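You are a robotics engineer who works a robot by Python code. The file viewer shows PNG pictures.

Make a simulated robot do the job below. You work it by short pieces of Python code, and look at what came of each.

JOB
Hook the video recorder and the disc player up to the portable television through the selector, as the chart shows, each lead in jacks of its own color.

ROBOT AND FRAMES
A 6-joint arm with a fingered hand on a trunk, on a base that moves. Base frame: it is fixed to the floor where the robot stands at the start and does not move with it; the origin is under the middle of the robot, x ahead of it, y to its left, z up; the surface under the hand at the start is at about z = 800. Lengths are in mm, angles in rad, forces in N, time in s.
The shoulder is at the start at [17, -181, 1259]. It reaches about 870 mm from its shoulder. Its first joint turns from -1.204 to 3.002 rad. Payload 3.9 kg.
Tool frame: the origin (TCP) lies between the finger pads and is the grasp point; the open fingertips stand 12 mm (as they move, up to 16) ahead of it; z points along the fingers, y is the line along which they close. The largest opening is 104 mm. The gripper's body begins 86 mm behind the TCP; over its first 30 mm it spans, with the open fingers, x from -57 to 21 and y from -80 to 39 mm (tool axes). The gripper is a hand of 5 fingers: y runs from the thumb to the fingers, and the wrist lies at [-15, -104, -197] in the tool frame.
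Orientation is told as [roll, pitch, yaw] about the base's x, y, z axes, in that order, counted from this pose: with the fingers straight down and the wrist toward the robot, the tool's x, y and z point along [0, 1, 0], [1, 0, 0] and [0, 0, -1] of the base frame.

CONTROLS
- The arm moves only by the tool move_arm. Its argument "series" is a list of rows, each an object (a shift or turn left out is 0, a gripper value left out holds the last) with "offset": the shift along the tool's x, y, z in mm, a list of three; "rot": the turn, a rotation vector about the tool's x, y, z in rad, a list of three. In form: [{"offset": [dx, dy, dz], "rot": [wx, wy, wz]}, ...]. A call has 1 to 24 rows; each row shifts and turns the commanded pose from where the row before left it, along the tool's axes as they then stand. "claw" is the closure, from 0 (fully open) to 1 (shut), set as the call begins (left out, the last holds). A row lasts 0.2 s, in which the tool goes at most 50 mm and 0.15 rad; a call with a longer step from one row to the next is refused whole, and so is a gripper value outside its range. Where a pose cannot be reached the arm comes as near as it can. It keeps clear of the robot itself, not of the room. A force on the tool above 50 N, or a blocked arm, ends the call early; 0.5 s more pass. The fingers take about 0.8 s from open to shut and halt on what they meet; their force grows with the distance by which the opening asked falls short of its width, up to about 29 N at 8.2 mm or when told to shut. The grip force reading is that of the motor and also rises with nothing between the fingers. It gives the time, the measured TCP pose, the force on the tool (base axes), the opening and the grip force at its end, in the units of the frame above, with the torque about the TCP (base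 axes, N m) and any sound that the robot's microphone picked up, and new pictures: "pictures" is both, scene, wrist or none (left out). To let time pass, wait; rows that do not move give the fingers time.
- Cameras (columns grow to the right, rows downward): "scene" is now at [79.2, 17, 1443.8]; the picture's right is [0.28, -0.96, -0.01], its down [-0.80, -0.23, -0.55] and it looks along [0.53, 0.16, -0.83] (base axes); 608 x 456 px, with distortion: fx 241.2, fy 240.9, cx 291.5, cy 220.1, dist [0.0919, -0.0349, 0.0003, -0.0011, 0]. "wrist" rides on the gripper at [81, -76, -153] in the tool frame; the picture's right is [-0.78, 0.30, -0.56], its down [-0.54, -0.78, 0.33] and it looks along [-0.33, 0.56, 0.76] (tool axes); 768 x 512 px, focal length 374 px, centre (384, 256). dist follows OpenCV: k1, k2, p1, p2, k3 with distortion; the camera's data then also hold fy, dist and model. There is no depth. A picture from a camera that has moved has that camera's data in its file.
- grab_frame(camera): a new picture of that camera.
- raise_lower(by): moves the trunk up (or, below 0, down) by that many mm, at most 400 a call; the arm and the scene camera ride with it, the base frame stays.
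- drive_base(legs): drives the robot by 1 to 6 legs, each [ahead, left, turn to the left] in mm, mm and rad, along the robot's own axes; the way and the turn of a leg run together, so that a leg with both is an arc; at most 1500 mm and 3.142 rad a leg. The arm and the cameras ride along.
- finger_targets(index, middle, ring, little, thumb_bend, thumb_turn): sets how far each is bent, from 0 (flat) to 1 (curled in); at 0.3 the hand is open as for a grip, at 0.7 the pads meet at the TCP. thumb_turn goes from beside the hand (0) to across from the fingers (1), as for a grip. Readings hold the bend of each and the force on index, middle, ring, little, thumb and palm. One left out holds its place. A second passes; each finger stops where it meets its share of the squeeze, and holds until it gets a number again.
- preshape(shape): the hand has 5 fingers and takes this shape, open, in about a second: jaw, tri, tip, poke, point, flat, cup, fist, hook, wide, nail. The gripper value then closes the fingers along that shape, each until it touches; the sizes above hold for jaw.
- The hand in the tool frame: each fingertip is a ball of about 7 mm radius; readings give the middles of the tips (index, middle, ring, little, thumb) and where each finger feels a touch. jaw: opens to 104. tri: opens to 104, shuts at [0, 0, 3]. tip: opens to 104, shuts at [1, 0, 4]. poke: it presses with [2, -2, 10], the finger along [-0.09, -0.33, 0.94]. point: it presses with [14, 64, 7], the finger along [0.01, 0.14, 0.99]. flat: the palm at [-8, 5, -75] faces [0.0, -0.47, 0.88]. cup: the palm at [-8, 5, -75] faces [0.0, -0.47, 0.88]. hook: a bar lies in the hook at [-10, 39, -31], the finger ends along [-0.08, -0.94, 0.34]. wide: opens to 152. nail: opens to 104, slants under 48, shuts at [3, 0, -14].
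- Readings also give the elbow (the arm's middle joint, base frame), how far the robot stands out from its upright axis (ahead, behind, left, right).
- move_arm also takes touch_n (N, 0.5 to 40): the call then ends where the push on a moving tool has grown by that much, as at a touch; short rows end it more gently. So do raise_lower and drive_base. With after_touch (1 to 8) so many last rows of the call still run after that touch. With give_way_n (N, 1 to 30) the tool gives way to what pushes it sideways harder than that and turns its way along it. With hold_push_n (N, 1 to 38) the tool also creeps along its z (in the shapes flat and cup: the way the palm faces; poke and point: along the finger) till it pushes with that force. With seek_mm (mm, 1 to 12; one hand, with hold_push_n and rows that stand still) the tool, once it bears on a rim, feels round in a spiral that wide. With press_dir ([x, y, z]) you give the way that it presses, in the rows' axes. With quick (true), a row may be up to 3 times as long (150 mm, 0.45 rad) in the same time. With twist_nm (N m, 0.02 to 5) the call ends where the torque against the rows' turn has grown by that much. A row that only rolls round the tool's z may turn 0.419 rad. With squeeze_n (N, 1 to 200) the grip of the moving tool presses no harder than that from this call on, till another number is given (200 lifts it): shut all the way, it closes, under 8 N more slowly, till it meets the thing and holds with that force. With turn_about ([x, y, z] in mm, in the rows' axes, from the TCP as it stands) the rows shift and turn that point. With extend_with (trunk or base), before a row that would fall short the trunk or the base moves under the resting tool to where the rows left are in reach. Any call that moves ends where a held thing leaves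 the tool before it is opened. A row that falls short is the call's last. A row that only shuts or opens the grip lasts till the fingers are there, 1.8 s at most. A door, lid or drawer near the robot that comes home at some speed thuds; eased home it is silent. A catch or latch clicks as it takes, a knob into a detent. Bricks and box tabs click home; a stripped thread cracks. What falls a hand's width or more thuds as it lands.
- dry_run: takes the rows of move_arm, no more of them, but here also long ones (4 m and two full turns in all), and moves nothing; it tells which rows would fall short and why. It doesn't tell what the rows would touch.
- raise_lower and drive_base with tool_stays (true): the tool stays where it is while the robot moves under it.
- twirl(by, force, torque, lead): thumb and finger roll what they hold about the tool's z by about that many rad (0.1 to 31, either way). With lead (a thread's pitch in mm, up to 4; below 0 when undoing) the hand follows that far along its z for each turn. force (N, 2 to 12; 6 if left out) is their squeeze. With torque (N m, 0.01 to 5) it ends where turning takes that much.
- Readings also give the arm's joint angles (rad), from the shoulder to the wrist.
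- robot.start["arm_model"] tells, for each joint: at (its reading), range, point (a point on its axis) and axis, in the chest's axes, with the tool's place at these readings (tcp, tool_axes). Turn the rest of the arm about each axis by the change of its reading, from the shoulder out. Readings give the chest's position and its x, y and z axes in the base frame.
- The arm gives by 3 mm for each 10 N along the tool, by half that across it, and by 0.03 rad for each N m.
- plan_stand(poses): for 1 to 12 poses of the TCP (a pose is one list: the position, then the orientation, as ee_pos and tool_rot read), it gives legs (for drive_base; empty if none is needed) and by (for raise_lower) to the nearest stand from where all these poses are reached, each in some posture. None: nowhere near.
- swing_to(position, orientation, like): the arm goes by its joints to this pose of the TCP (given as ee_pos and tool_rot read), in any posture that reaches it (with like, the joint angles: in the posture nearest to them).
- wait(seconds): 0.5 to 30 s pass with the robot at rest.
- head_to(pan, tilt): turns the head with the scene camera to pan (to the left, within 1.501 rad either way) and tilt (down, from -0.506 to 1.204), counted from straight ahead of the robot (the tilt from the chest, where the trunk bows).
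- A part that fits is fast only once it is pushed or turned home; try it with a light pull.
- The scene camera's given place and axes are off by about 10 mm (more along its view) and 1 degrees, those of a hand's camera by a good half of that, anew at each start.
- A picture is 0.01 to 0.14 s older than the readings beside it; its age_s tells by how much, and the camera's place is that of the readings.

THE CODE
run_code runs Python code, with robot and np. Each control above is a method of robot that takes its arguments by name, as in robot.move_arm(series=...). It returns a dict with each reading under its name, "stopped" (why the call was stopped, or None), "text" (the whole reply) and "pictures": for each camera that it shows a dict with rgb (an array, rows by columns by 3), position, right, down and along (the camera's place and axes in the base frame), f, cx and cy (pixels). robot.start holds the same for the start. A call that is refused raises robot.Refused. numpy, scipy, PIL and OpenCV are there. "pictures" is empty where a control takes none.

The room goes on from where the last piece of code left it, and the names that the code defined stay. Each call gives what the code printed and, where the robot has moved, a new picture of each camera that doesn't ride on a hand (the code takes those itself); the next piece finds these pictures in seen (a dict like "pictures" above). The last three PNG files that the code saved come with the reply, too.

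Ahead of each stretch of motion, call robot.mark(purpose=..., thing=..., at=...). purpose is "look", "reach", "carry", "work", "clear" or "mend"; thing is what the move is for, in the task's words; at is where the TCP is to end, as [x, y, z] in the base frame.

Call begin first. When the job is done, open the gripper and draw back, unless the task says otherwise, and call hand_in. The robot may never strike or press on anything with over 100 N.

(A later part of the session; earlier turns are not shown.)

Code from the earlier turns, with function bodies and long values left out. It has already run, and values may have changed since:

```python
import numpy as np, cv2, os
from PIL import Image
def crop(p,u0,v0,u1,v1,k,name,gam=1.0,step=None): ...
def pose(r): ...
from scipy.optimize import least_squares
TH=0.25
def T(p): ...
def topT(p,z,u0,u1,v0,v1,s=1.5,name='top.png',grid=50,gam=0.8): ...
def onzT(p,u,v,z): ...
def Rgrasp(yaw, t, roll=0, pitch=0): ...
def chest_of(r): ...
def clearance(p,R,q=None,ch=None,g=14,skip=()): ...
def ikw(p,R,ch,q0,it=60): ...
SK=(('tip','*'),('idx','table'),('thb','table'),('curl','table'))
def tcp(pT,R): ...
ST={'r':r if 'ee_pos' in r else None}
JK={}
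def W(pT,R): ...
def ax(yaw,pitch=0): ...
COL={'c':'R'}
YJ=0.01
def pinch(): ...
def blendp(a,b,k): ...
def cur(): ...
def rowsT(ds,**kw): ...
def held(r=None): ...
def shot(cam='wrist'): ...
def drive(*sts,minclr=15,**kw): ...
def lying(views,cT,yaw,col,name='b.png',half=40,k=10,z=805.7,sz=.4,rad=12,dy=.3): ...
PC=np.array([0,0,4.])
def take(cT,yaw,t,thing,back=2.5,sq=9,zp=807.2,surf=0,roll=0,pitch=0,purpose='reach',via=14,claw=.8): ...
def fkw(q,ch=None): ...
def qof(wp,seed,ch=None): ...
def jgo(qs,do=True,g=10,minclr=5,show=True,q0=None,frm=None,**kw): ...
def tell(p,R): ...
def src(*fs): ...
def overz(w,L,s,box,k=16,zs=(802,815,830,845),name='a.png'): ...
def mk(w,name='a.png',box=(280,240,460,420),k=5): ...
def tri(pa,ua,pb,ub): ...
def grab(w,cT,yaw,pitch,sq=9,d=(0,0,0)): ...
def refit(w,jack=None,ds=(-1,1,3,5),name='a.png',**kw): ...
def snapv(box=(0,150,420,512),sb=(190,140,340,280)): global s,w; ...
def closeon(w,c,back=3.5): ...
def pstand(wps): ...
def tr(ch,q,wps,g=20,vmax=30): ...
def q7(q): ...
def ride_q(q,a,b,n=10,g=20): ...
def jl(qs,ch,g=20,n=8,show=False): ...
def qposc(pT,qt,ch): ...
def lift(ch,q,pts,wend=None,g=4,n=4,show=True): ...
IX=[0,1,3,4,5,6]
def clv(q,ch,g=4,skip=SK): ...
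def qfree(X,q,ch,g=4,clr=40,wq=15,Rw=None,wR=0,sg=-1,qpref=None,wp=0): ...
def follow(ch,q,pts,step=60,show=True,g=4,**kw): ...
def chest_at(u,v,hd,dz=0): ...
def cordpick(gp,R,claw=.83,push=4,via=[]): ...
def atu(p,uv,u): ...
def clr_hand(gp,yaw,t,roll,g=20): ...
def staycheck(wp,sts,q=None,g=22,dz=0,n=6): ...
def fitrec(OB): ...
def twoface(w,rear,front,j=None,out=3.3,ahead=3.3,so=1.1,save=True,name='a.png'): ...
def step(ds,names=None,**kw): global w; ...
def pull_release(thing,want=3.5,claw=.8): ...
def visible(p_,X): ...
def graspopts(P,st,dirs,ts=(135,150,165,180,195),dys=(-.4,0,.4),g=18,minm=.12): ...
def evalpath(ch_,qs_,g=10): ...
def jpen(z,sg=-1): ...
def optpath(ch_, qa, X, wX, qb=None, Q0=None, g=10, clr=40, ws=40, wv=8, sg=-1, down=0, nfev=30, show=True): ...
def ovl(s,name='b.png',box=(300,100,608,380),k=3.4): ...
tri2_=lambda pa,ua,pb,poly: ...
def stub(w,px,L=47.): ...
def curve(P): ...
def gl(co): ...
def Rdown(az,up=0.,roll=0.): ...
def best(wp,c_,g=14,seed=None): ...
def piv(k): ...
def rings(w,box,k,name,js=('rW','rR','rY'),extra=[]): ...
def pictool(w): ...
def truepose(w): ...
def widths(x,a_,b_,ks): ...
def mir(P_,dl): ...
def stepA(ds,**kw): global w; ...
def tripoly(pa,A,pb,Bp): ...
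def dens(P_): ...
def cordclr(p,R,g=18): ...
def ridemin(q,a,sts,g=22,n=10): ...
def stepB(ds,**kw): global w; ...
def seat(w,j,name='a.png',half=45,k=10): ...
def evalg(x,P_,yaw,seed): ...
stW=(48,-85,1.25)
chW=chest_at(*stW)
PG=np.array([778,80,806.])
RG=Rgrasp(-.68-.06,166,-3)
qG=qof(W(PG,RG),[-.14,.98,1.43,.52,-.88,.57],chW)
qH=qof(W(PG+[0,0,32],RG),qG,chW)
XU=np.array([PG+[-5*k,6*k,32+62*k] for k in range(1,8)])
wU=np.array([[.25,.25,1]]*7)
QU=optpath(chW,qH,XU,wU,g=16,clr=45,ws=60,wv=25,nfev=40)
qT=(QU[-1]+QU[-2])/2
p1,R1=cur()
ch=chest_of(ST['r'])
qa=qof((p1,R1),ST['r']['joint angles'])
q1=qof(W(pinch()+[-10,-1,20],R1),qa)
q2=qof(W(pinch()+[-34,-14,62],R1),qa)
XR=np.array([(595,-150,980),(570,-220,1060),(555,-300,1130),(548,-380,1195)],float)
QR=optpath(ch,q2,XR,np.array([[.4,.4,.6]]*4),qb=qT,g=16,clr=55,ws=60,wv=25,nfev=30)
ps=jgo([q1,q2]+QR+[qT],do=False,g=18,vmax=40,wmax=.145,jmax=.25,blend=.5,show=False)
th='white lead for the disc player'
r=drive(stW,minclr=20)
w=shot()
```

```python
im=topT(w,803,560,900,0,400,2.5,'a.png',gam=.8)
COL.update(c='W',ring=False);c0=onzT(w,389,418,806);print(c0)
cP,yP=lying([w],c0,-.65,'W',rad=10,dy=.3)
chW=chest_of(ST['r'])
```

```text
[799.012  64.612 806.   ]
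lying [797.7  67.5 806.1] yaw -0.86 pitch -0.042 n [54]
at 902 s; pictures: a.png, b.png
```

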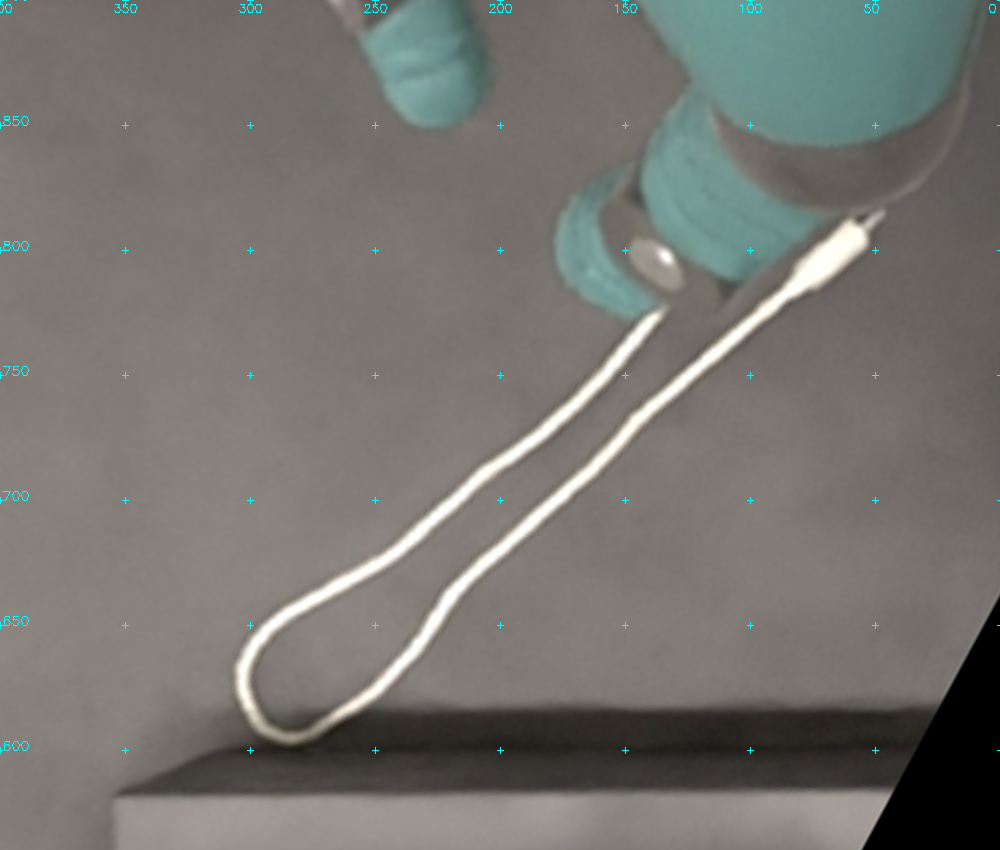

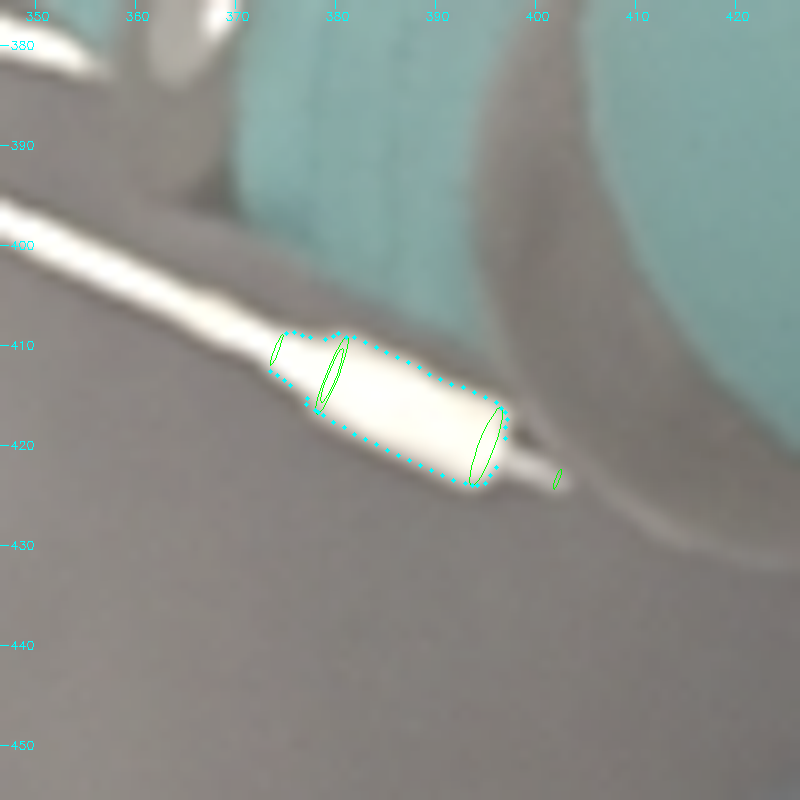

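```python
PG=cP-30*ax(yP);PG[2]=806.5;RG=Rgrasp(yP+.03,166,-2)
qG=qof(W(PG,RG),qG,chW);print(PG,qG[IX].round(2),clearance(*W(PG,RG),qG,chW,16,SK)[:4])
qH=qof(W(PG+[0,0,30],RG),qG,chW);qa=qof(cur(),ST['r']['joint angles'])
XU=np.array([PG+[-5*k,5*k,30+58*k] for k in range(1,7)])
QU=optpath(chW,qH,XU,np.array([[.25,.25,1]]*6),qb=qa,Q0=QU[:6],g=16,clr=48,ws=60,wv=25,nfev=30)
ps=jgo(QU[::-1]+[qH],do=False,g=18,vmax=36,blend=.5,show=False)
```

```text
[778.127  90.235 806.5  ] [-0.02  0.89  1.37  0.41 -0.93  0.48] [(35.0, 'elbow', 'chart'), (40.0, 'cam', 'rec'), (50.0, 'flange', 'shelf'), (66.0, 'palm', 'table')]
    [791.  89. 894.] [-0.01  1.14  1.46  0.75 -1.1   0.56] z [-0.  -0.2 -1. ] (44.0, 'elbow', 'chart')
    [788.  92. 951.] [ 0.07  1.26  1.46  0.98 -1.23  0.57] z [-0.1 -0.2 -1. ] (38.0, 'elbow', 'chart')
    [ 774.  103. 1011.] [ 0.2   1.32  1.47  1.14 -1.38  0.57] z [-0.2 -0.1 -1. ] (38.0, 'elbow', 'tv')
    [ 760.  115. 1069.] [ 0.37  1.34  1.47  1.23 -1.52  0.56] z [-0.3 -0.1 -0.9] (43.0, 'elbow', 'chart')
    [ 753.  123. 1126.] [ 0.54  1.34  1.45  1.27 -1.62  0.55] z [-0.3  0.  -0.9] (44.0, 'elbow', 'chart')
    [ 748.  124. 1185.] [ 0.71  1.34  1.43  1.32 -1.7   0.54] z [-0.4  0.1 -0.9] (42.0, 'elbow', 'chart')
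rows 14 [(36.0, 'elbow', 'chart', 8), (38.0, 'elbow', 'tv', 7), (64.0, 'flange', 'shelf', 13), (68.0, 'cam', 'rec', 13)]
every row is in reach
at 902 s; pictures: scene
```

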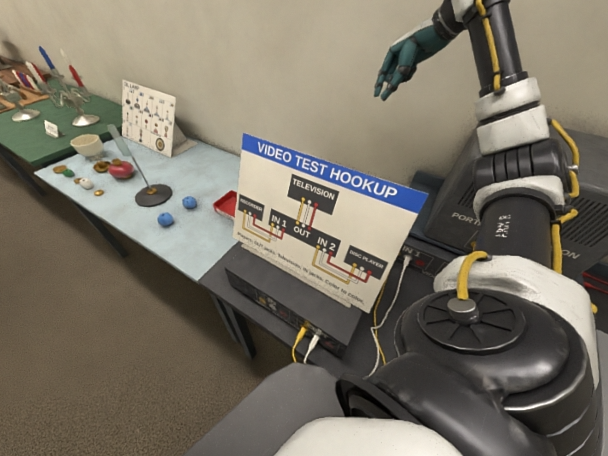

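```python
r=jgo(QU[::-1]+[qH],g=18,vmax=32,blend=.5,show=False,claw=.83);ST['est']=blendp(cur(),pose(r),.5)
w=shot();Image.fromarray(w['rgb']).save('a.png')
cP,yP=lying([w],cP,yP,'W',rad=8,dy=.2)
```

```text
rows 15 [(36.0, 'elbow', 'chart', 8), (39.0, 'elbow', 'tv', 7), (64.0, 'flange', 'shelf', 14), (68.0, 'cam', 'rec', 14)]
t 905.9 | pinch [779.9  89.5 836.4] F [-0.7 -0.   0.1] gap 18.0 grip 0.0 ff [0.0, 0.1, 0.0, 0.0, 0.1, 0.0] q [-0.07  0.98  1.47  0.46 -0.98  0.55]
   >> stops so far: 2
lying [797.9  65.8 805.8] yaw -0.871 pitch -0.011 n [22]
at 906 s; pictures: scene, a.png, b.png
```

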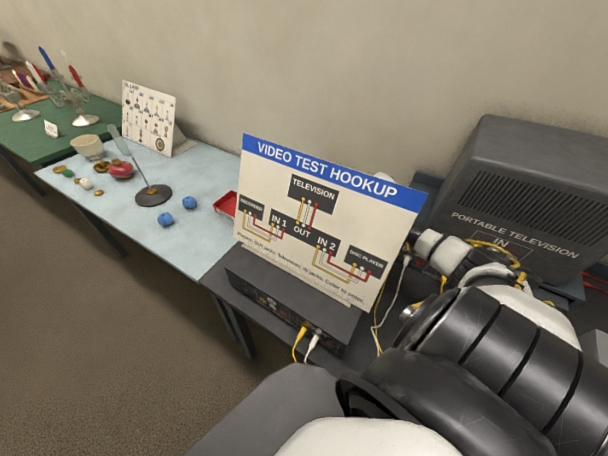

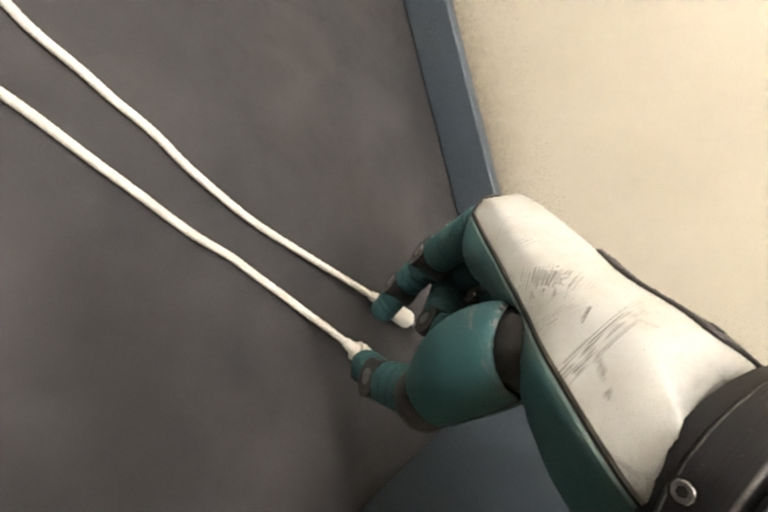

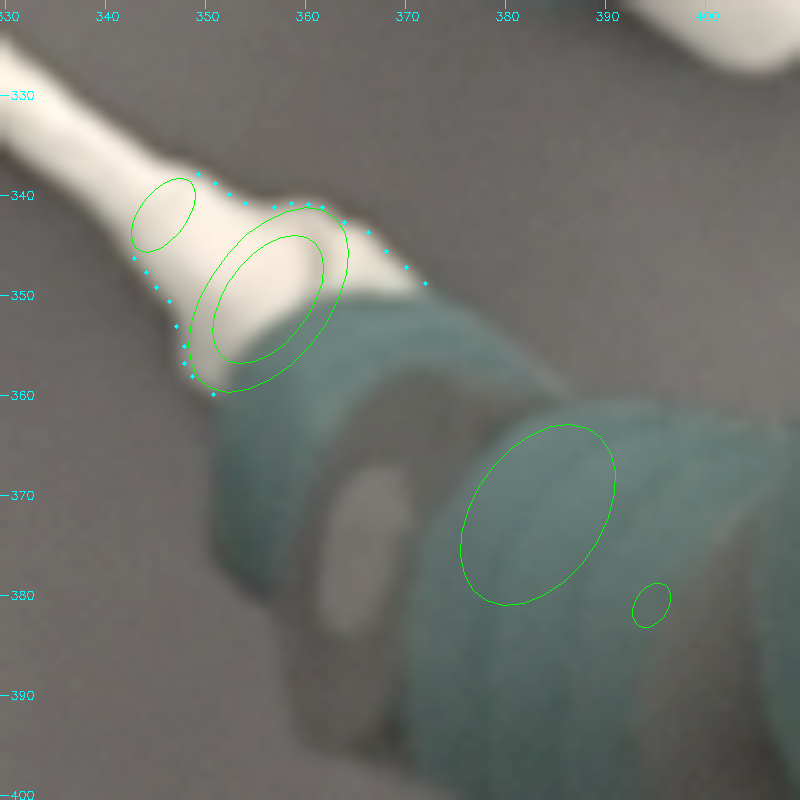

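```python
pp,RR_=truepose(w);off=T(pp-cur()[0]);print(off)
PG=cP-30.5*ax(yP)-off*[1,1,0];PG[2]=807.3
RG=Rgrasp(yP+.03,166,-1)
r=cordpick(PG,RG,claw=.83,push=3.5,via=[W(PG+[0,0,12],RG)]);print(r['fingertips'][0],r['fingertips'][4])
w=shot();crop(w,290,260,460,400,6.5,'a.png',.8,step=10)
```

```text
[-0.403 -0.585  0.222]
t 907.0 | pinch [779.   89.6 809.1] F [-0.7  0.3  2.3] gap 18.0 grip 0.0 ff [2.4, 0.0, 0.0, 0.0, 0.0, 0.0] q [-0.04  0.9   1.4   0.39 -0.93  0.52]
   >> touch: [[3.5, 18.6, 12.9], -, -, -, -]
   >> stops so far: 2
t 909.0 | pinch [778.8  90.5 809.5] F [ 0.5 -0.1  3.7] gap 0.0 grip 12.5 ff [5.1, 0.0, 0.0, 0.1, 0.0, 0.0] q [-0.04  0.9   1.4   0.38 -0.93  0.52]
   >> touch: [[3.6, 4.4, 8.1], -, -, -, -]
   >> stops so far: 2
[1.8, 4.2, 3.7] [-1.1, -4.8, 2.7]
at 909 s; pictures: scene, a.png
```

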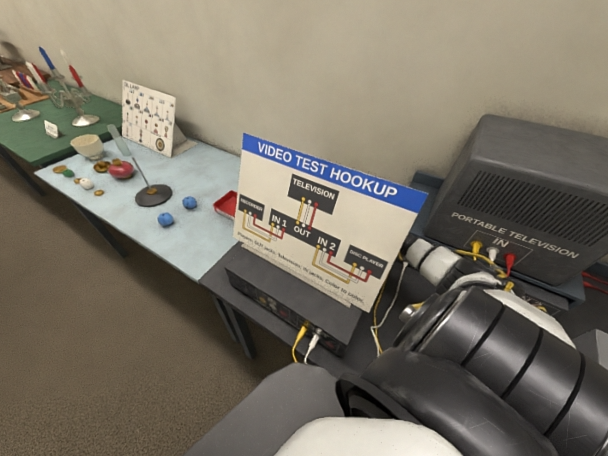

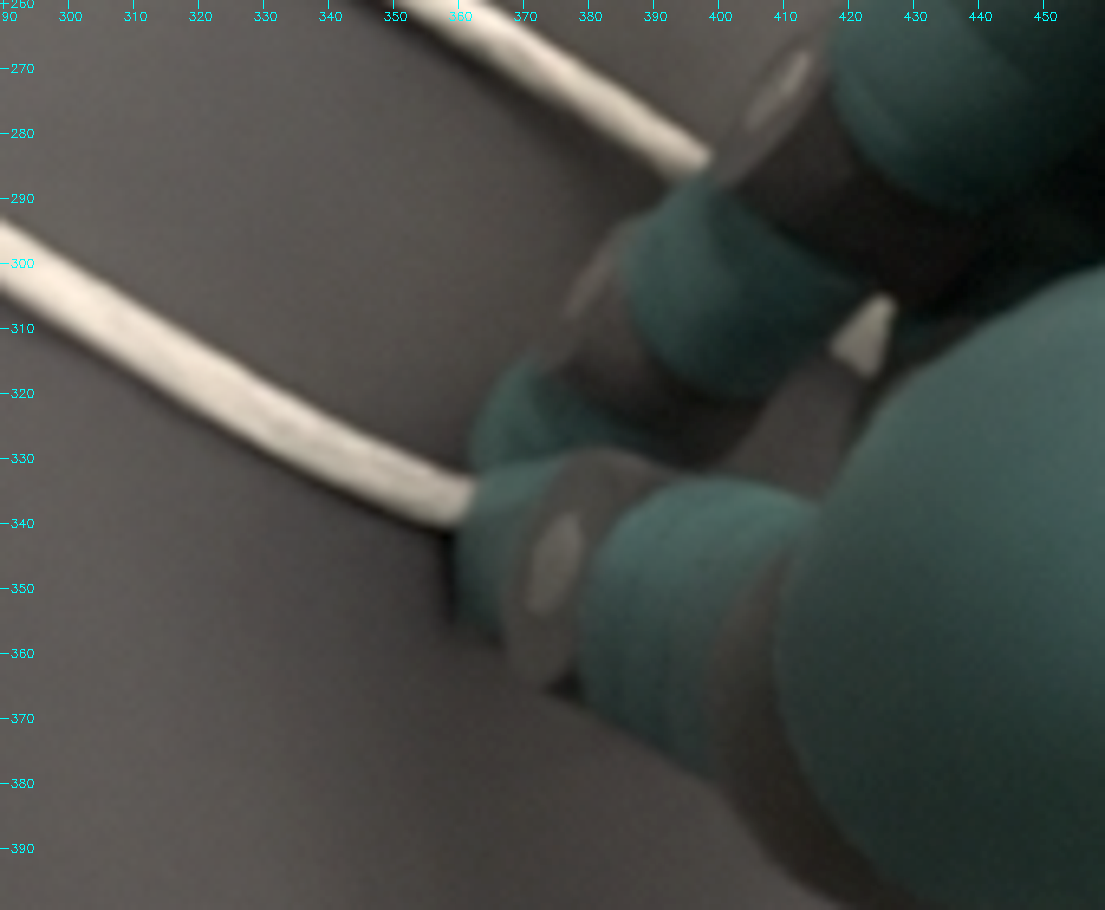

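```python
robot.mark(purpose='carry',thing=th,at=tcp([560,-540,900],RG).tolist())
r=rowsT([[0,0,3],[0,0,5],[0,0,6]]);print(r['fingertips'][0],r['fingertips'][4])
w=shot();crop(w,290,260,460,400,6.5,'a.png',.8,step=10)
```

```text
t 910.5 | pinch [777.6  88.5 821.3] F [ 0.7 -0.8  0.5] gap 0.0 grip 10.2 ff [0.0, 0.1, 0.0, 0.0, 0.0, 0.0] q [-0.07  0.94  1.44  0.41 -0.95  0.56]
   >> stops so far: 2
[2.2, 1.5, 4.2] [-1.7, -3.8, 3.1]
at 911 s; pictures: scene, a.png
```

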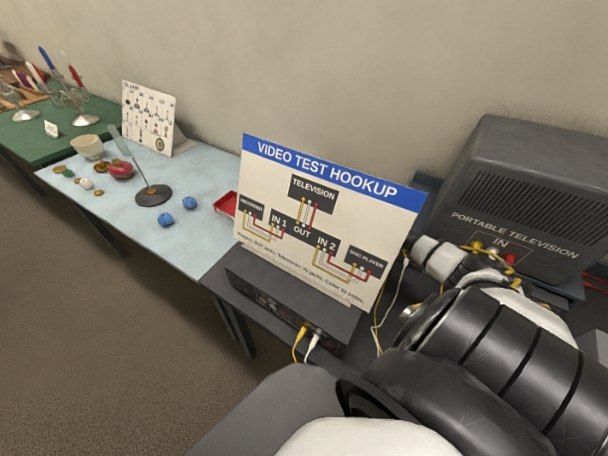

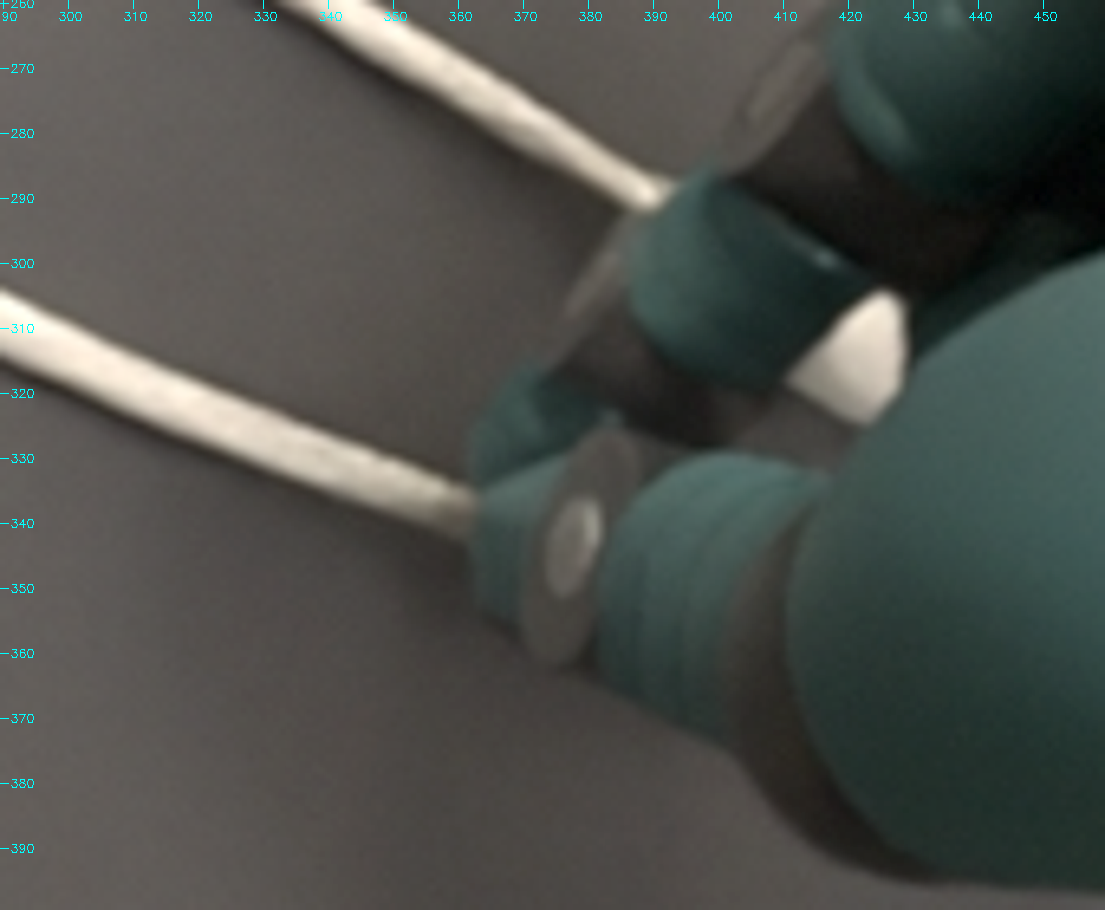

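```python
def sol(wp,c_,g=16,seeds=([0,.8,1.6,1.3,-.9,-1.7],[-.2,.5,2.0,.8,-.9,-1.3])):
    for sd in seeds:
        q_,e=ikw(*wp,c_,q7(sd),it=80)
        if e<1 and q_[5]<0: return q_
def rep(wp,c_,g=16):
    q_=sol(wp,c_)
    if q_ is None: return None
    cl=[z for z in clearance(*wp,q_,c_,g,SK) if z[1] not in('idx','thb','curl','cam')];return q_[IX].round(2).tolist(),cl[0]
PS={'H':W((480,-660,896),Rgrasp(0,133)),'mid':W((330,-600,900),Rgrasp(0,135)),'dW':W(JK['dW']-[16,0,0],Rgrasp(YJ,136,0)),'dW0':W(JK['dW']-[38,0,0],Rgrasp(YJ,136,0))}
for st_ in[(-200,-300,.1),(-200,-380,.1),(-190,-300,-.1),(-170,-420,.2),(-200,-250,-.2),(-230,-350,0)]:
    c_=chest_at(*st_);print(st_)
    for k,wp in PS.items(): print('    ',k,rep(wp,c_))
```

```text
(-200, -300, 0.1)
     H ([0.71, 0.6, 0.99, 1.33, -1.22, -2.16], (34.0, 'wrist', 'wallR'))
     mid ([-0.03, 0.92, 1.89, 1.44, -0.86, -1.65], (61.0, 'elbow', 'wallR'))
     dW ([0.17, 0.56, 1.67, 1.2, -1.06, -1.79], (78.0, 'palm', 'table'))
     dW0 ([0.09, 0.6, 1.76, 1.22, -1.02, -1.75], (78.0, 'palm', 'table'))
(-200, -380, 0.1)
     H ([0.6, 0.48, 1.25, 1.17, -1.18, -1.95], (34.0, 'wrist', 'wallR'))
     mid ([0.05, 0.6, 2.01, 1.08, -1.07, -1.51], (58.0, 'elbow', 'wallR'))
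     dW ([0.19, 0.32, 1.76, 0.93, -1.15, -1.71], (78.0, 'palm', 'table'))
     dW0 ([0.12, 0.34, 1.84, 0.93, -1.14, -1.68], (78.0, 'palm', 'table'))
(-190, -300, -0.1)
     H ([0.96, 0.33, 0.71, 1.13, -1.28, -2.32], (34.0, 'wrist', 'wallR'))
     mid ([0.27, 0.48, 1.8, 1.19, -1.29, -1.77], (94.0, 'wrist', 'wallR'))
     dW ([0.37, 0.25, 1.55, 1.01, -1.29, -1.93], (78.0, 'palm', 'table'))
     dW0 ([0.3, 0.28, 1.65, 1.03, -1.29, -1.9], (78.0, 'palm', 'table'))
(-170, -420, 0.2)
     H ([0.32, 0.61, 1.58, 1.19, -1.05, -1.72], (34.0, 'wrist', 'wallR'))
     mid ([-0.19, 0.72, 2.2, 0.95, -0.88, -1.28], (-13.0, 'elbow', 'wallR'))
     dW ([0.01, 0.36, 1.95, 0.84, -1.06, -1.55], (78.0, 'palm', 'table'))
     dW0 ([-0.06, 0.37, 2.03, 0.83, -1.04, -1.53], (78.0, 'palm', 'table'))
(-200, -250, -0.2)
     H None
     mid ([0.46, 0.4, 1.56, 1.19, -1.41, -1.94], (94.0, 'wrist', 'wallR'))
     dW ([0.54, 0.22, 1.3, 1.04, -1.35, -2.09], (78.0, 'palm', 'table'))
     dW0 ([0.47, 0.24, 1.42, 1.06, -1.36, -2.05], (78.0, 'palm', 'table'))
(-230, -350, 0)
     H ([0.94, 0.34, 0.72, 1.11, -1.2, -2.25], (34.0, 'wrist', 'wallR'))
     mid ([0.28, 0.44, 1.8, 1.08, -1.25, -1.69], (94.0, 'wrist', 'wallR'))
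     dW ([0.39, 0.23, 1.52, 0.94, -1.23, -1.87], (78.0, 'palm', 'table'))
     dW0 ([0.32, 0.25, 1.62, 0.94, -1.23, -1.83], (78.0, 'palm', 'table'))
at 911 s; pictures: none, as the robot has not moved
```

```python
ST['est']=pose(ST['r']);chW=chest_of(ST['r']);qa=qof(cur(),ST['r']['joint angles'])
def qat(P_,c_,qref,wq=(3,8,3,3,6,10)):
    def f(x):
        z=q7(list(x));p,R=fkw(z,c_);return np.r_[T(p+R@PC)-P_,(x-np.array(qref))*wq,200*jpen(z)]
    return q7(list(least_squares(f,np.array(qref,float)).x))
qL=qat([705,115,1535],chW,[1.35,1.28,1.55,1.7,-1.55,-1.0]);p,R=fkw(qL,chW);print(qL[IX].round(2),T(p+R@PC).round(0),'g',(R.T@[0,0,-1.]).round(2))
XL=np.array([np.array([778,92,822])+(np.array([705,125,1535])-[778,92,822])*k for k in np.linspace(0,1,12)[1:-1]])
QL=optpath(chW,qa,XL,np.array([[.3,.3,1]]*10),qb=qL,g=10,clr=45,ws=60,wv=25,nfev=40)
print([(fkw(q,chW)[1].T@[0,0,-1.]).round(1).tolist() for q in QL])
x_,y_,h_=ST['r']['robot x, y, heading'];a0=np.r_[T([x_,y_,0])[:2],h_-TH];stM=(-115,-235,.85)
for k in np.linspace(0,1,9):
    s_=a0+(np.array(stM)-a0)*k;c_=chest_at(*s_);p,R=fkw(qL,c_);print(T(p+R@PC).round(0),clearance(p,R,qL,c_,10)[0])
```

```text
[ 1.51  1.28  1.49  1.59 -1.49 -1.  ] [ 705.  115. 1535.] g [ 0.78 -0.5   0.38]
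    [787.  91. 886.] [ 0.02  1.11  1.44  0.77 -1.1   0.45] z [-0.  -0.2 -1. ] (41.0, 'elbow', 'chart')
    [780.  92. 950.] [ 0.12  1.24  1.44  1.05 -1.27  0.34] z [-0.1 -0.2 -1. ] (36.0, 'elbow', 'chart')
    [ 763.   99. 1017.] [ 0.27  1.31  1.43  1.24 -1.44  0.21] z [-0.2 -0.2 -1. ] (37.0, 'elbow', 'tv')
    [ 751.  107. 1081.] [ 0.46  1.32  1.41  1.35 -1.58  0.07] z [-0.2 -0.2 -1. ] (43.0, 'elbow', 'chart')
    [ 744.  109. 1146.] [ 0.65  1.33  1.39  1.42 -1.7  -0.07] z [-0.2 -0.1 -1. ] (41.0, 'elbow', 'chart')
    [ 739.  111. 1211.] [ 0.84  1.33  1.39  1.47 -1.77 -0.22] z [-0.1 -0.  -1. ] (40.0, 'elbow', 'chart')
    [ 733.  114. 1276.] [ 1.03  1.32  1.39  1.51 -1.8  -0.37] z [ 0.   0.1 -1. ] (42.0, 'elbow', 'chart')
    [ 726.  120. 1341.] [ 1.19  1.31  1.41  1.53 -1.78 -0.53] z [ 0.1  0.3 -0.9] (44.0, 'elbow', 'chart')
    [ 720.  122. 1405.] [ 1.32  1.3   1.44  1.56 -1.71 -0.68] z [ 0.3  0.5 -0.8] (50.0, 'elbow', 'chart')
    [ 713.  122. 1470.] [ 1.42  1.29  1.46  1.58 -1.61 -0.84] z [ 0.4  0.7 -0.6] (55.0, 'elbow', 'chart')
[[0.1, 0.1, 1.0], [0.1, 0.3, 1.0], [-0.0, 0.3, 1.0], [-0.1, 0.3, 1.0], [-0.1, 0.2, 1.0], [-0.1, 0.0, 1.0], [0.0, -0.1, 1.0], [0.2, -0.3, 0.9], [0.4, -0.4, 0.8], [0.6, -0.5, 0.6]]
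[ 702.  122. 1536.] (56.0, 'elbow', 'chart')
[ 691.   69. 1536.] (83.0, 'elbow', 'chart')
[ 678.   16. 1536.] (119.0, 'elbow', 'chart')
[ 664.  -38. 1536.] (162.0, 'elbow', 'chart')
[ 648.  -92. 1536.] (201.0, 'elbow', 'tv')
[ 631. -146. 1536.] (227.0, 'elbow', 'tv')
[ 612. -200. 1536.] (254.0, 'elbow', 'tv')
[ 590. -254. 1536.] (286.0, 'elbow', 'tv')
[ 567. -309. 1536.] (278.0, 'wrist', 'wallR')
at 911 s; pictures: none, as the robot has not moved
```

```python
r=jgo(QL+[qL],g=10,vmax=32,blend=.5,show=False);ST['est']=pose(r)
w=shot();s=shot('scene');Image.fromarray(w['rgb']).save('a.png');print(r['fingertips'][0],r['fingertips'][4])
```

```text
rows 25 [(35.0, 'elbow', 'chart', 4), (37.0, 'elbow', 'tv', 6), (63.0, 'flange', 'shelf', 0), (73.0, 'cam', 'rec', 0)]
t 919.3 | pinch [ 704.5  113.4 1534.2] F [ 0.2 -0.7 -0.1] gap 0.0 grip 11.8 ff [0.0, 0.0, 0.0, 0.1, 0.0, 0.0] q [ 1.52  1.27  1.5   1.58 -1.5  -0.99]
   >> stops so far: 2
[2.3, 0.6, 2.4] [-1.2, -6.7, 3.7]
at 920 s; pictures: scene, a.png
```

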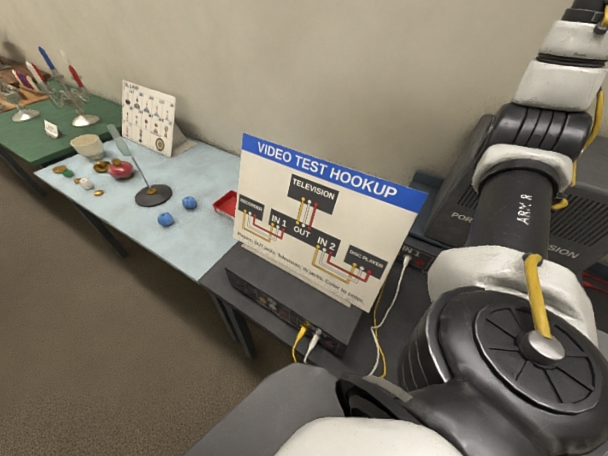

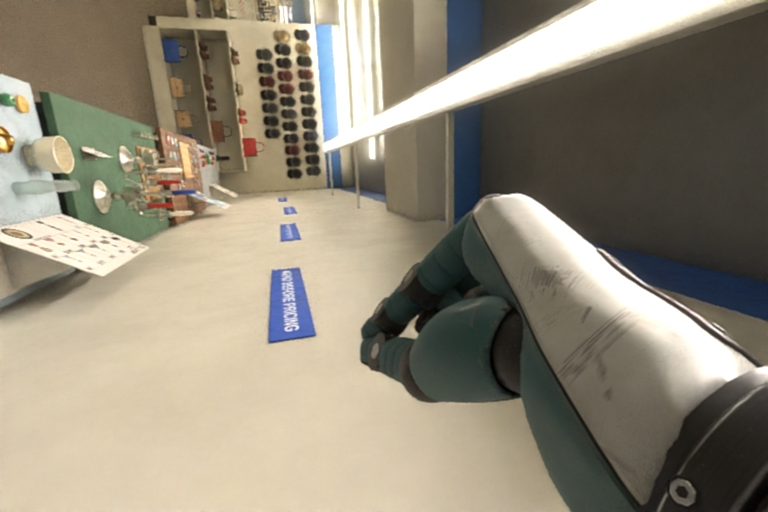

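```python
robot.mark(purpose='mend',thing=th+', grip it again',at=tcp(PG,RG).tolist())
r=jgo(QL[::-1][:7],g=18,vmax=38,blend=.5,show=False,claw=.8);ST['est']=pose(r)
w=shot();Image.fromarray(w['rgb']).save('a.png');im=topT(w,803,560,940,-20,400,2.4,'b.png',gam=.8)
```

```text
rows 15 [(40.0, 'elbow', 'chart', 9), (47.0, 'elbow', 'tv', 14), (137.0, 'palm', 'wallB', 14)]
t 924.2 | pinch [ 751.   109.7 1082.7] F [-0.4  0.6  1.1] gap 19.8 grip 0.1 ff [0.1, 0.0, 0.0, 0.0, 0.0, 0.0] q [ 0.48  1.32  1.43  1.34 -1.6   0.08]
   >> stops so far: 2
   miss [1.9 2.6 1.3]
at 924 s; pictures: scene, a.png, b.png
```

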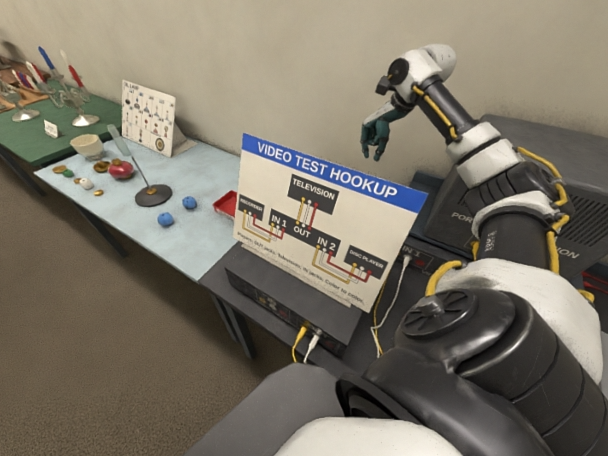

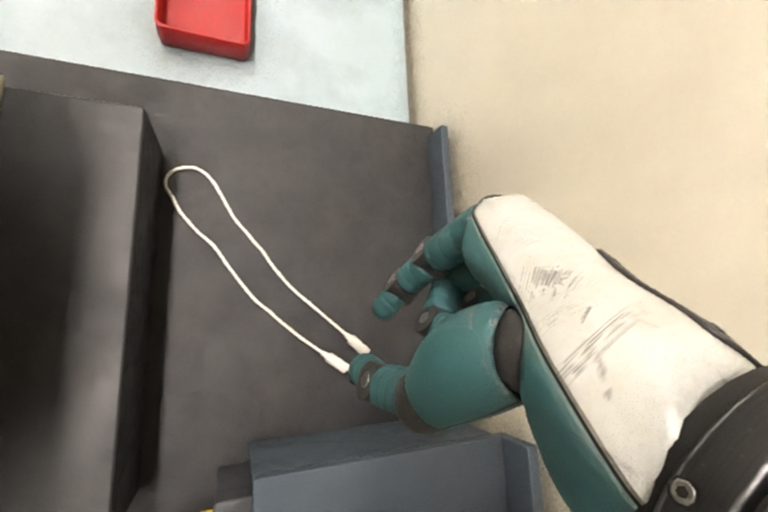

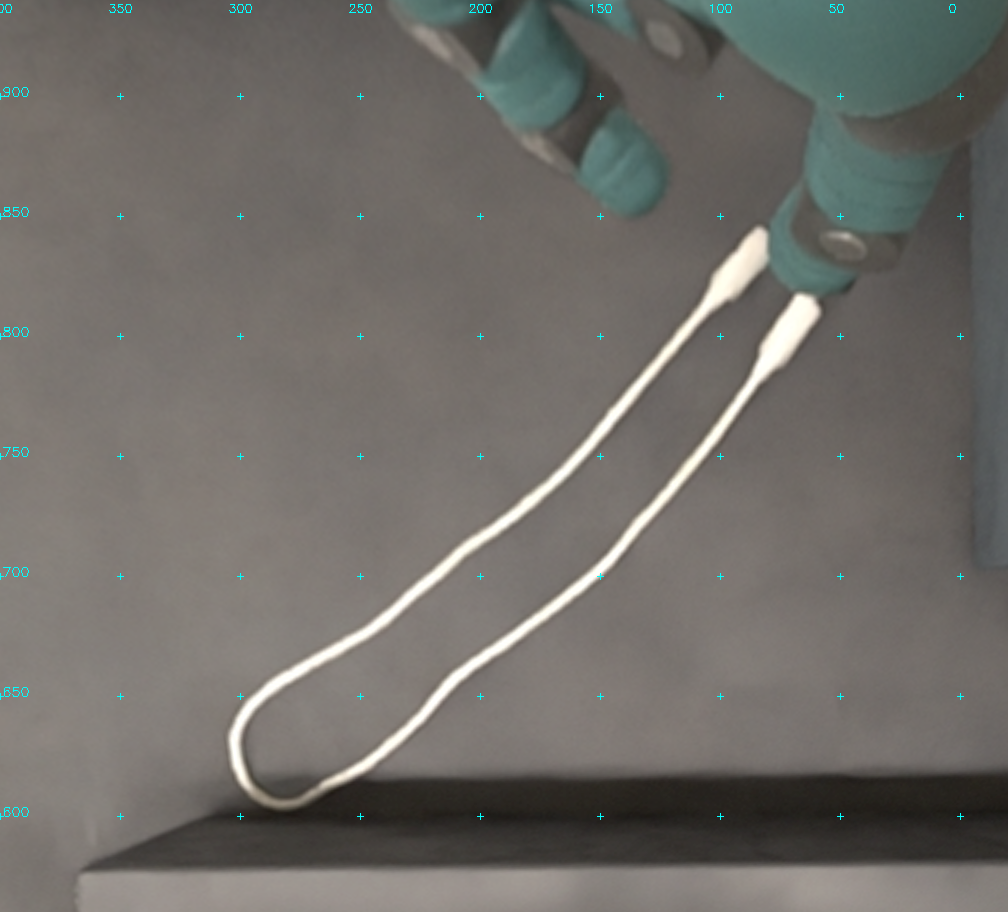

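```python
COL.update(c='W',ring=False);cP,yP=lying([w],(799,70),-.62,'W',rad=10,dy=.3)
q_=np.array(ST['r']['joint angles'])
for t_ in(145,155,165):
    wp=W([*(cP-2.8*ax(yP))[:2],807],Rgrasp(yP,t_,2));q1=qof(wp,qG,chW);print('N',t_,q1[IX].round(2),[z for z in clearance(*wp,q1,chW,20,SK) if z[2]!='table'][:3])
for P_,yw in(((790,135),.2),((785,150),.45),((770,130),.3),((750,135),.4)):
  for t_ in(135,145,155):
    wp=W([*P_,807],Rgrasp(yw,t_,0));q1,e=ikw(*wp,chW,qG,it=150);print(P_,yw,t_,round(e),q1[IX].round(2),[z for z in clearance(*wp,q1,chW,20,SK) if z[2]!='table'][:2])
```

```text
lying [801.8  71.4 806. ] yaw -0.611 pitch -0.032 n [54]
N 145 [-0.09  0.82  1.35 -0.01 -0.79  0.39] [(-13.0, 'hub', 'rec'), (36.0, 'wrist', 'shelf'), (39.0, 'elbow', 'chart')]
N 155 [-0.13  0.92  1.37  0.27 -0.73  0.38] [(11.0, 'cam', 'rec'), (28.0, 'wrist', 'shelf'), (51.0, 'flange', 'sel')]
N 165 [-0.16  1.01  1.35  0.59 -0.65  0.3 ] [(17.0, 'flange', 'shelf'), (40.0, 'cam', 'rec'), (43.0, 'flange', 'sel')]
(790, 135) 0.2 135 0 [-0.15  0.91  1.37  0.75 -0.31 -0.8 ] [(6.0, 'wrist', 'shelf'), (14.0, 'cam', 'rec')]
(790, 135) 0.2 145 0 [-0.07  0.98  1.33  1.12 -0.49 -1.  ] [(21.0, 'wrist', 'shelf'), (24.0, 'cam', 'rec')]
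(790, 135) 0.2 155 0 [ 0.08  0.99  1.2   1.33 -0.71 -1.14] [(34.0, 'wrist', 'shelf'), (37.0, 'cam', 'sel')]
(785, 150) 0.45 135 0 [-0.08  1.01  1.3   1.58 -0.42 -1.66] [(1.0, 'wrist', 'shelf'), (9.0, 'cam', 'sel')]
(785, 150) 0.45 145 0 [ 0.06  1.    1.19  1.57 -0.66 -1.6 ] [(11.0, 'cam', 'sel'), (14.0, 'cam', 'shelf')]
(785, 150) 0.45 155 0 [ 0.27  0.95  1.    1.51 -0.94 -1.6 ] [(7.0, 'cam', 'shelf'), (12.0, 'elbow', 'chart')]
(770, 130) 0.3 135 0 [-0.26  0.98  1.45  0.91 -0.25 -0.91] [(-2.0, 'wrist', 'shelf'), (7.0, 'cam', 'rec')]
(770, 130) 0.3 145 0 [-0.17  1.05  1.4   1.28 -0.44 -1.12] [(13.0, 'wrist', 'shelf'), (17.0, 'cam', 'rec')]
(770, 130) 0.3 155 0 [-0.02  1.04  1.27  1.46 -0.69 -1.23] [(25.0, 'cam', 'sel'), (28.0, 'cam', 'shelf')]
(750, 135) 0.4 135 0 [-0.31  1.03  1.51  1.12 -0.23 -1.11] [(-0.0, 'wrist', 'shelf'), (1.0, 'cam', 'rec')]
(750, 135) 0.4 145 0 [-0.21  1.08  1.45  1.42 -0.45 -1.26] [(11.0, 'cam', 'rec'), (13.0, 'wrist', 'shelf')]
(750, 135) 0.4 155 0 [-0.05  1.06  1.32  1.54 -0.71 -1.33] [(25.0, 'cam', 'sel'), (30.0, 'cam', 'rec')]
at 924 s; pictures: b.png
```

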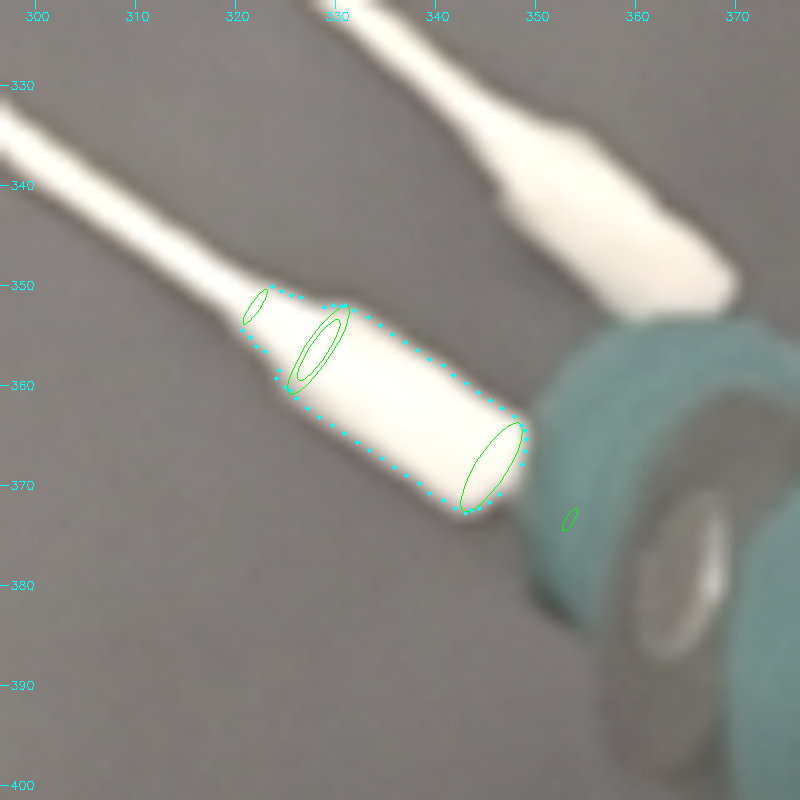

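```python
TN=159;RN=Rgrasp(yP,TN,2);gp=np.r_[(cP-2.8*ax(yP))[:2],807.]
qH=qof(W(gp+[0,0,26],RN),qG,chW);qa=qof(cur(),ST['r']['joint angles'])
XU=np.array([gp+[-8,8,85],gp+[-18,16,150],gp+[-35,28,215]])
QU=optpath(chW,qH,XU,np.array([[.25,.25,1]]*3),qb=qa,g=20,clr=48,ws=60,wv=25,nfev=30)
r=jgo(QU[::-1]+[qH],g=22,vmax=30,blend=.5,show=False,claw=.8,minclr=20);ST['est']=blendp(cur(),pose(r),.5)
w=shot();Image.fromarray(w['rgb']).save('a.png')
cP,yP=lying([w],cP,yP,'W',rad=8,dy=.2)
```

```text
[806.  83. 892.] [-0.09  1.17  1.47  0.72 -0.95  0.36] z [ 0.2 -0.2 -1. ] (51.0, 'elbow', 'chart')
    [801.  86. 956.] [ 0.06  1.28  1.46  0.98 -1.18  0.27] z [ 0.  -0.3 -1. ] (39.0, 'elbow', 'chart')
    [ 778.   97. 1023.] [ 0.26  1.32  1.45  1.18 -1.4   0.17] z [-0.1 -0.2 -1. ] (38.0, 'elbow', 'tv')
rows 11 [(36.0, 'elbow', 'chart', 3), (37.0, 'flange', 'shelf', 10), (38.0, 'elbow', 'tv', 2), (42.0, 'cam', 'rec', 10)]
t 927.6 | pinch [800.6  73.8 832.2] F [ 0.9  0.8 -0.5] gap 19.8 grip 0.1 ff [0.0, 0.0, 0.0, 0.1, 0.0, 0.0] q [-0.22  1.06  1.45  0.42 -0.72  0.46]
   >> stops so far: 2
lying [800.6  71.  805.8] yaw -0.617 pitch 0.01 n [54]
at 928 s; pictures: scene, a.png, b.png
```

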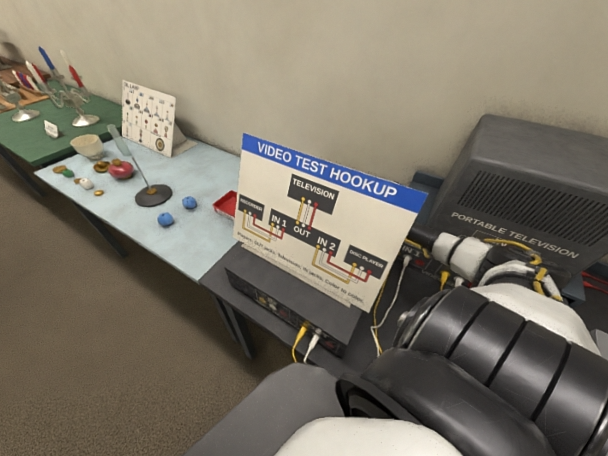

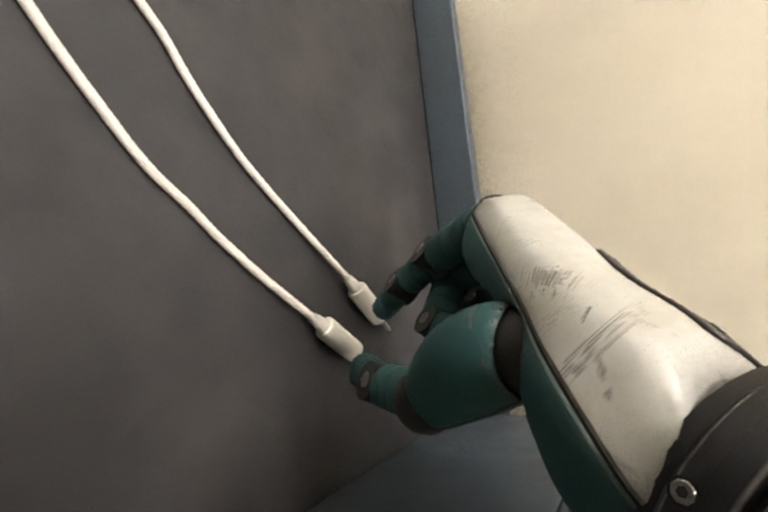

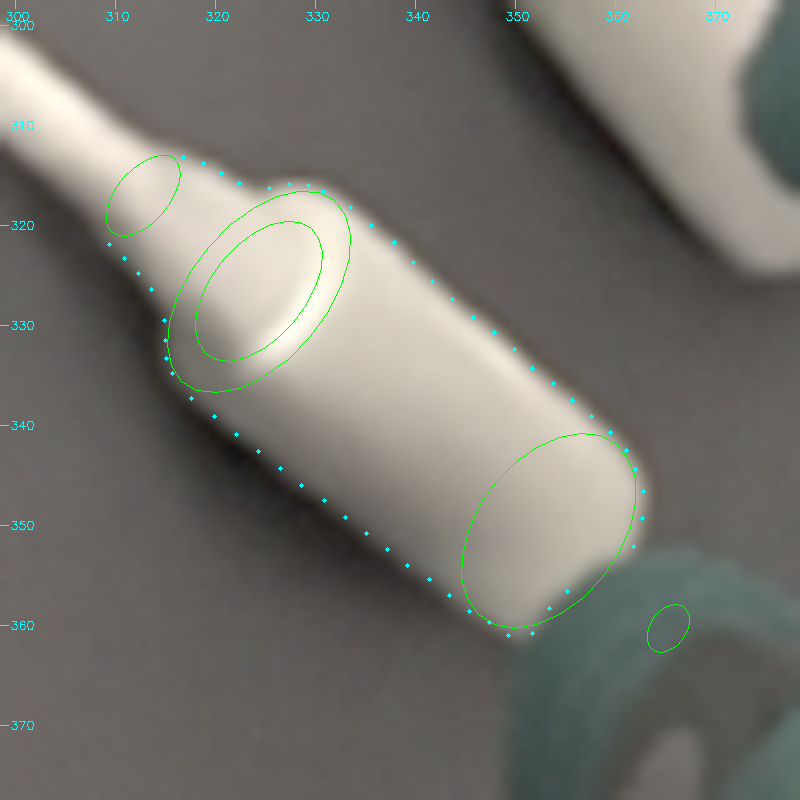

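```python
pp,RR_=truepose(w);off=T(pp-cur()[0]);print(off)
FS=np.array([onzT(w,*x,802) for x in((345,274),(320,249),(290,215),(255,178),(225,137))])-off*[1,1,0];print(FS.round(1))
r=take(cP-off*[1,1,0],yP,TN,th,back=2.8,zp=807.3,via=10,roll=3,purpose='mend')
r=rowsT([[0,0,2],[0,0,3],[0,0,4],[0,0,3]]);print(held(),r['fingertips'][0],r['fingertips'][4])
w=shot();crop(w,290,260,460,400,6.5,'a.png',.8,step=10)
```

```text
[ 0.815 -0.334 -1.311]
[[812.7 107.9 802. ]
 [793.2 121.4 802. ]
 [772.9 137.7 802. ]
 [752.4 152.8 802. ]
 [737.3 168.6 802. ]]
t 928.5 | pinch [796.7  72.4 809.2] F [-2.1 -0.1  4.5] gap 20.0 grip 0.0 ff [0.0, 0.0, 0.0, 0.0, 4.9, 0.1] q [-0.19  0.97  1.4   0.35 -0.68  0.44]
   >> touch: [-, -, -, -, [2.7, -22.1, 12.1]]
   >> stops so far: 2
t 930.2 | pinch [797.2  72.3 808.7] F [-0.6  0.4  3.3] gap 4.8 grip 9.6 ff [9.0, 0.0, 0.1, 0.1, 9.2, 0.1] q [-0.19  0.97  1.4   0.35 -0.68  0.45]
   >> touch: [[0.5, 2.7, 5.1], -, -, -, [-1.9, -8.7, 4.9]]
   >> stops so far: 2
hand [-1.4 -0.6  8.3] [-0.93  0.    0.36] (3.5, 2.8)
t 931.4 | pinch [796.9  72.4 819.5] F [-0.5  0.9  0.2] gap 4.4 grip 4.1 ff [3.7, 0.1, 0.0, 0.0, 4.0, 0.0] q [-0.22  1.01  1.44  0.36 -0.69  0.48]
   >> touch: [[1.5, 3.6, 5.9], -, -, -, [-0.4, -10.0, 5.1]]
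   >> stops so far: 2
True [0.7, 8.1, 4.5] [-0.4, -13.5, 3.4]
at 931 s; pictures: scene, a.png
```

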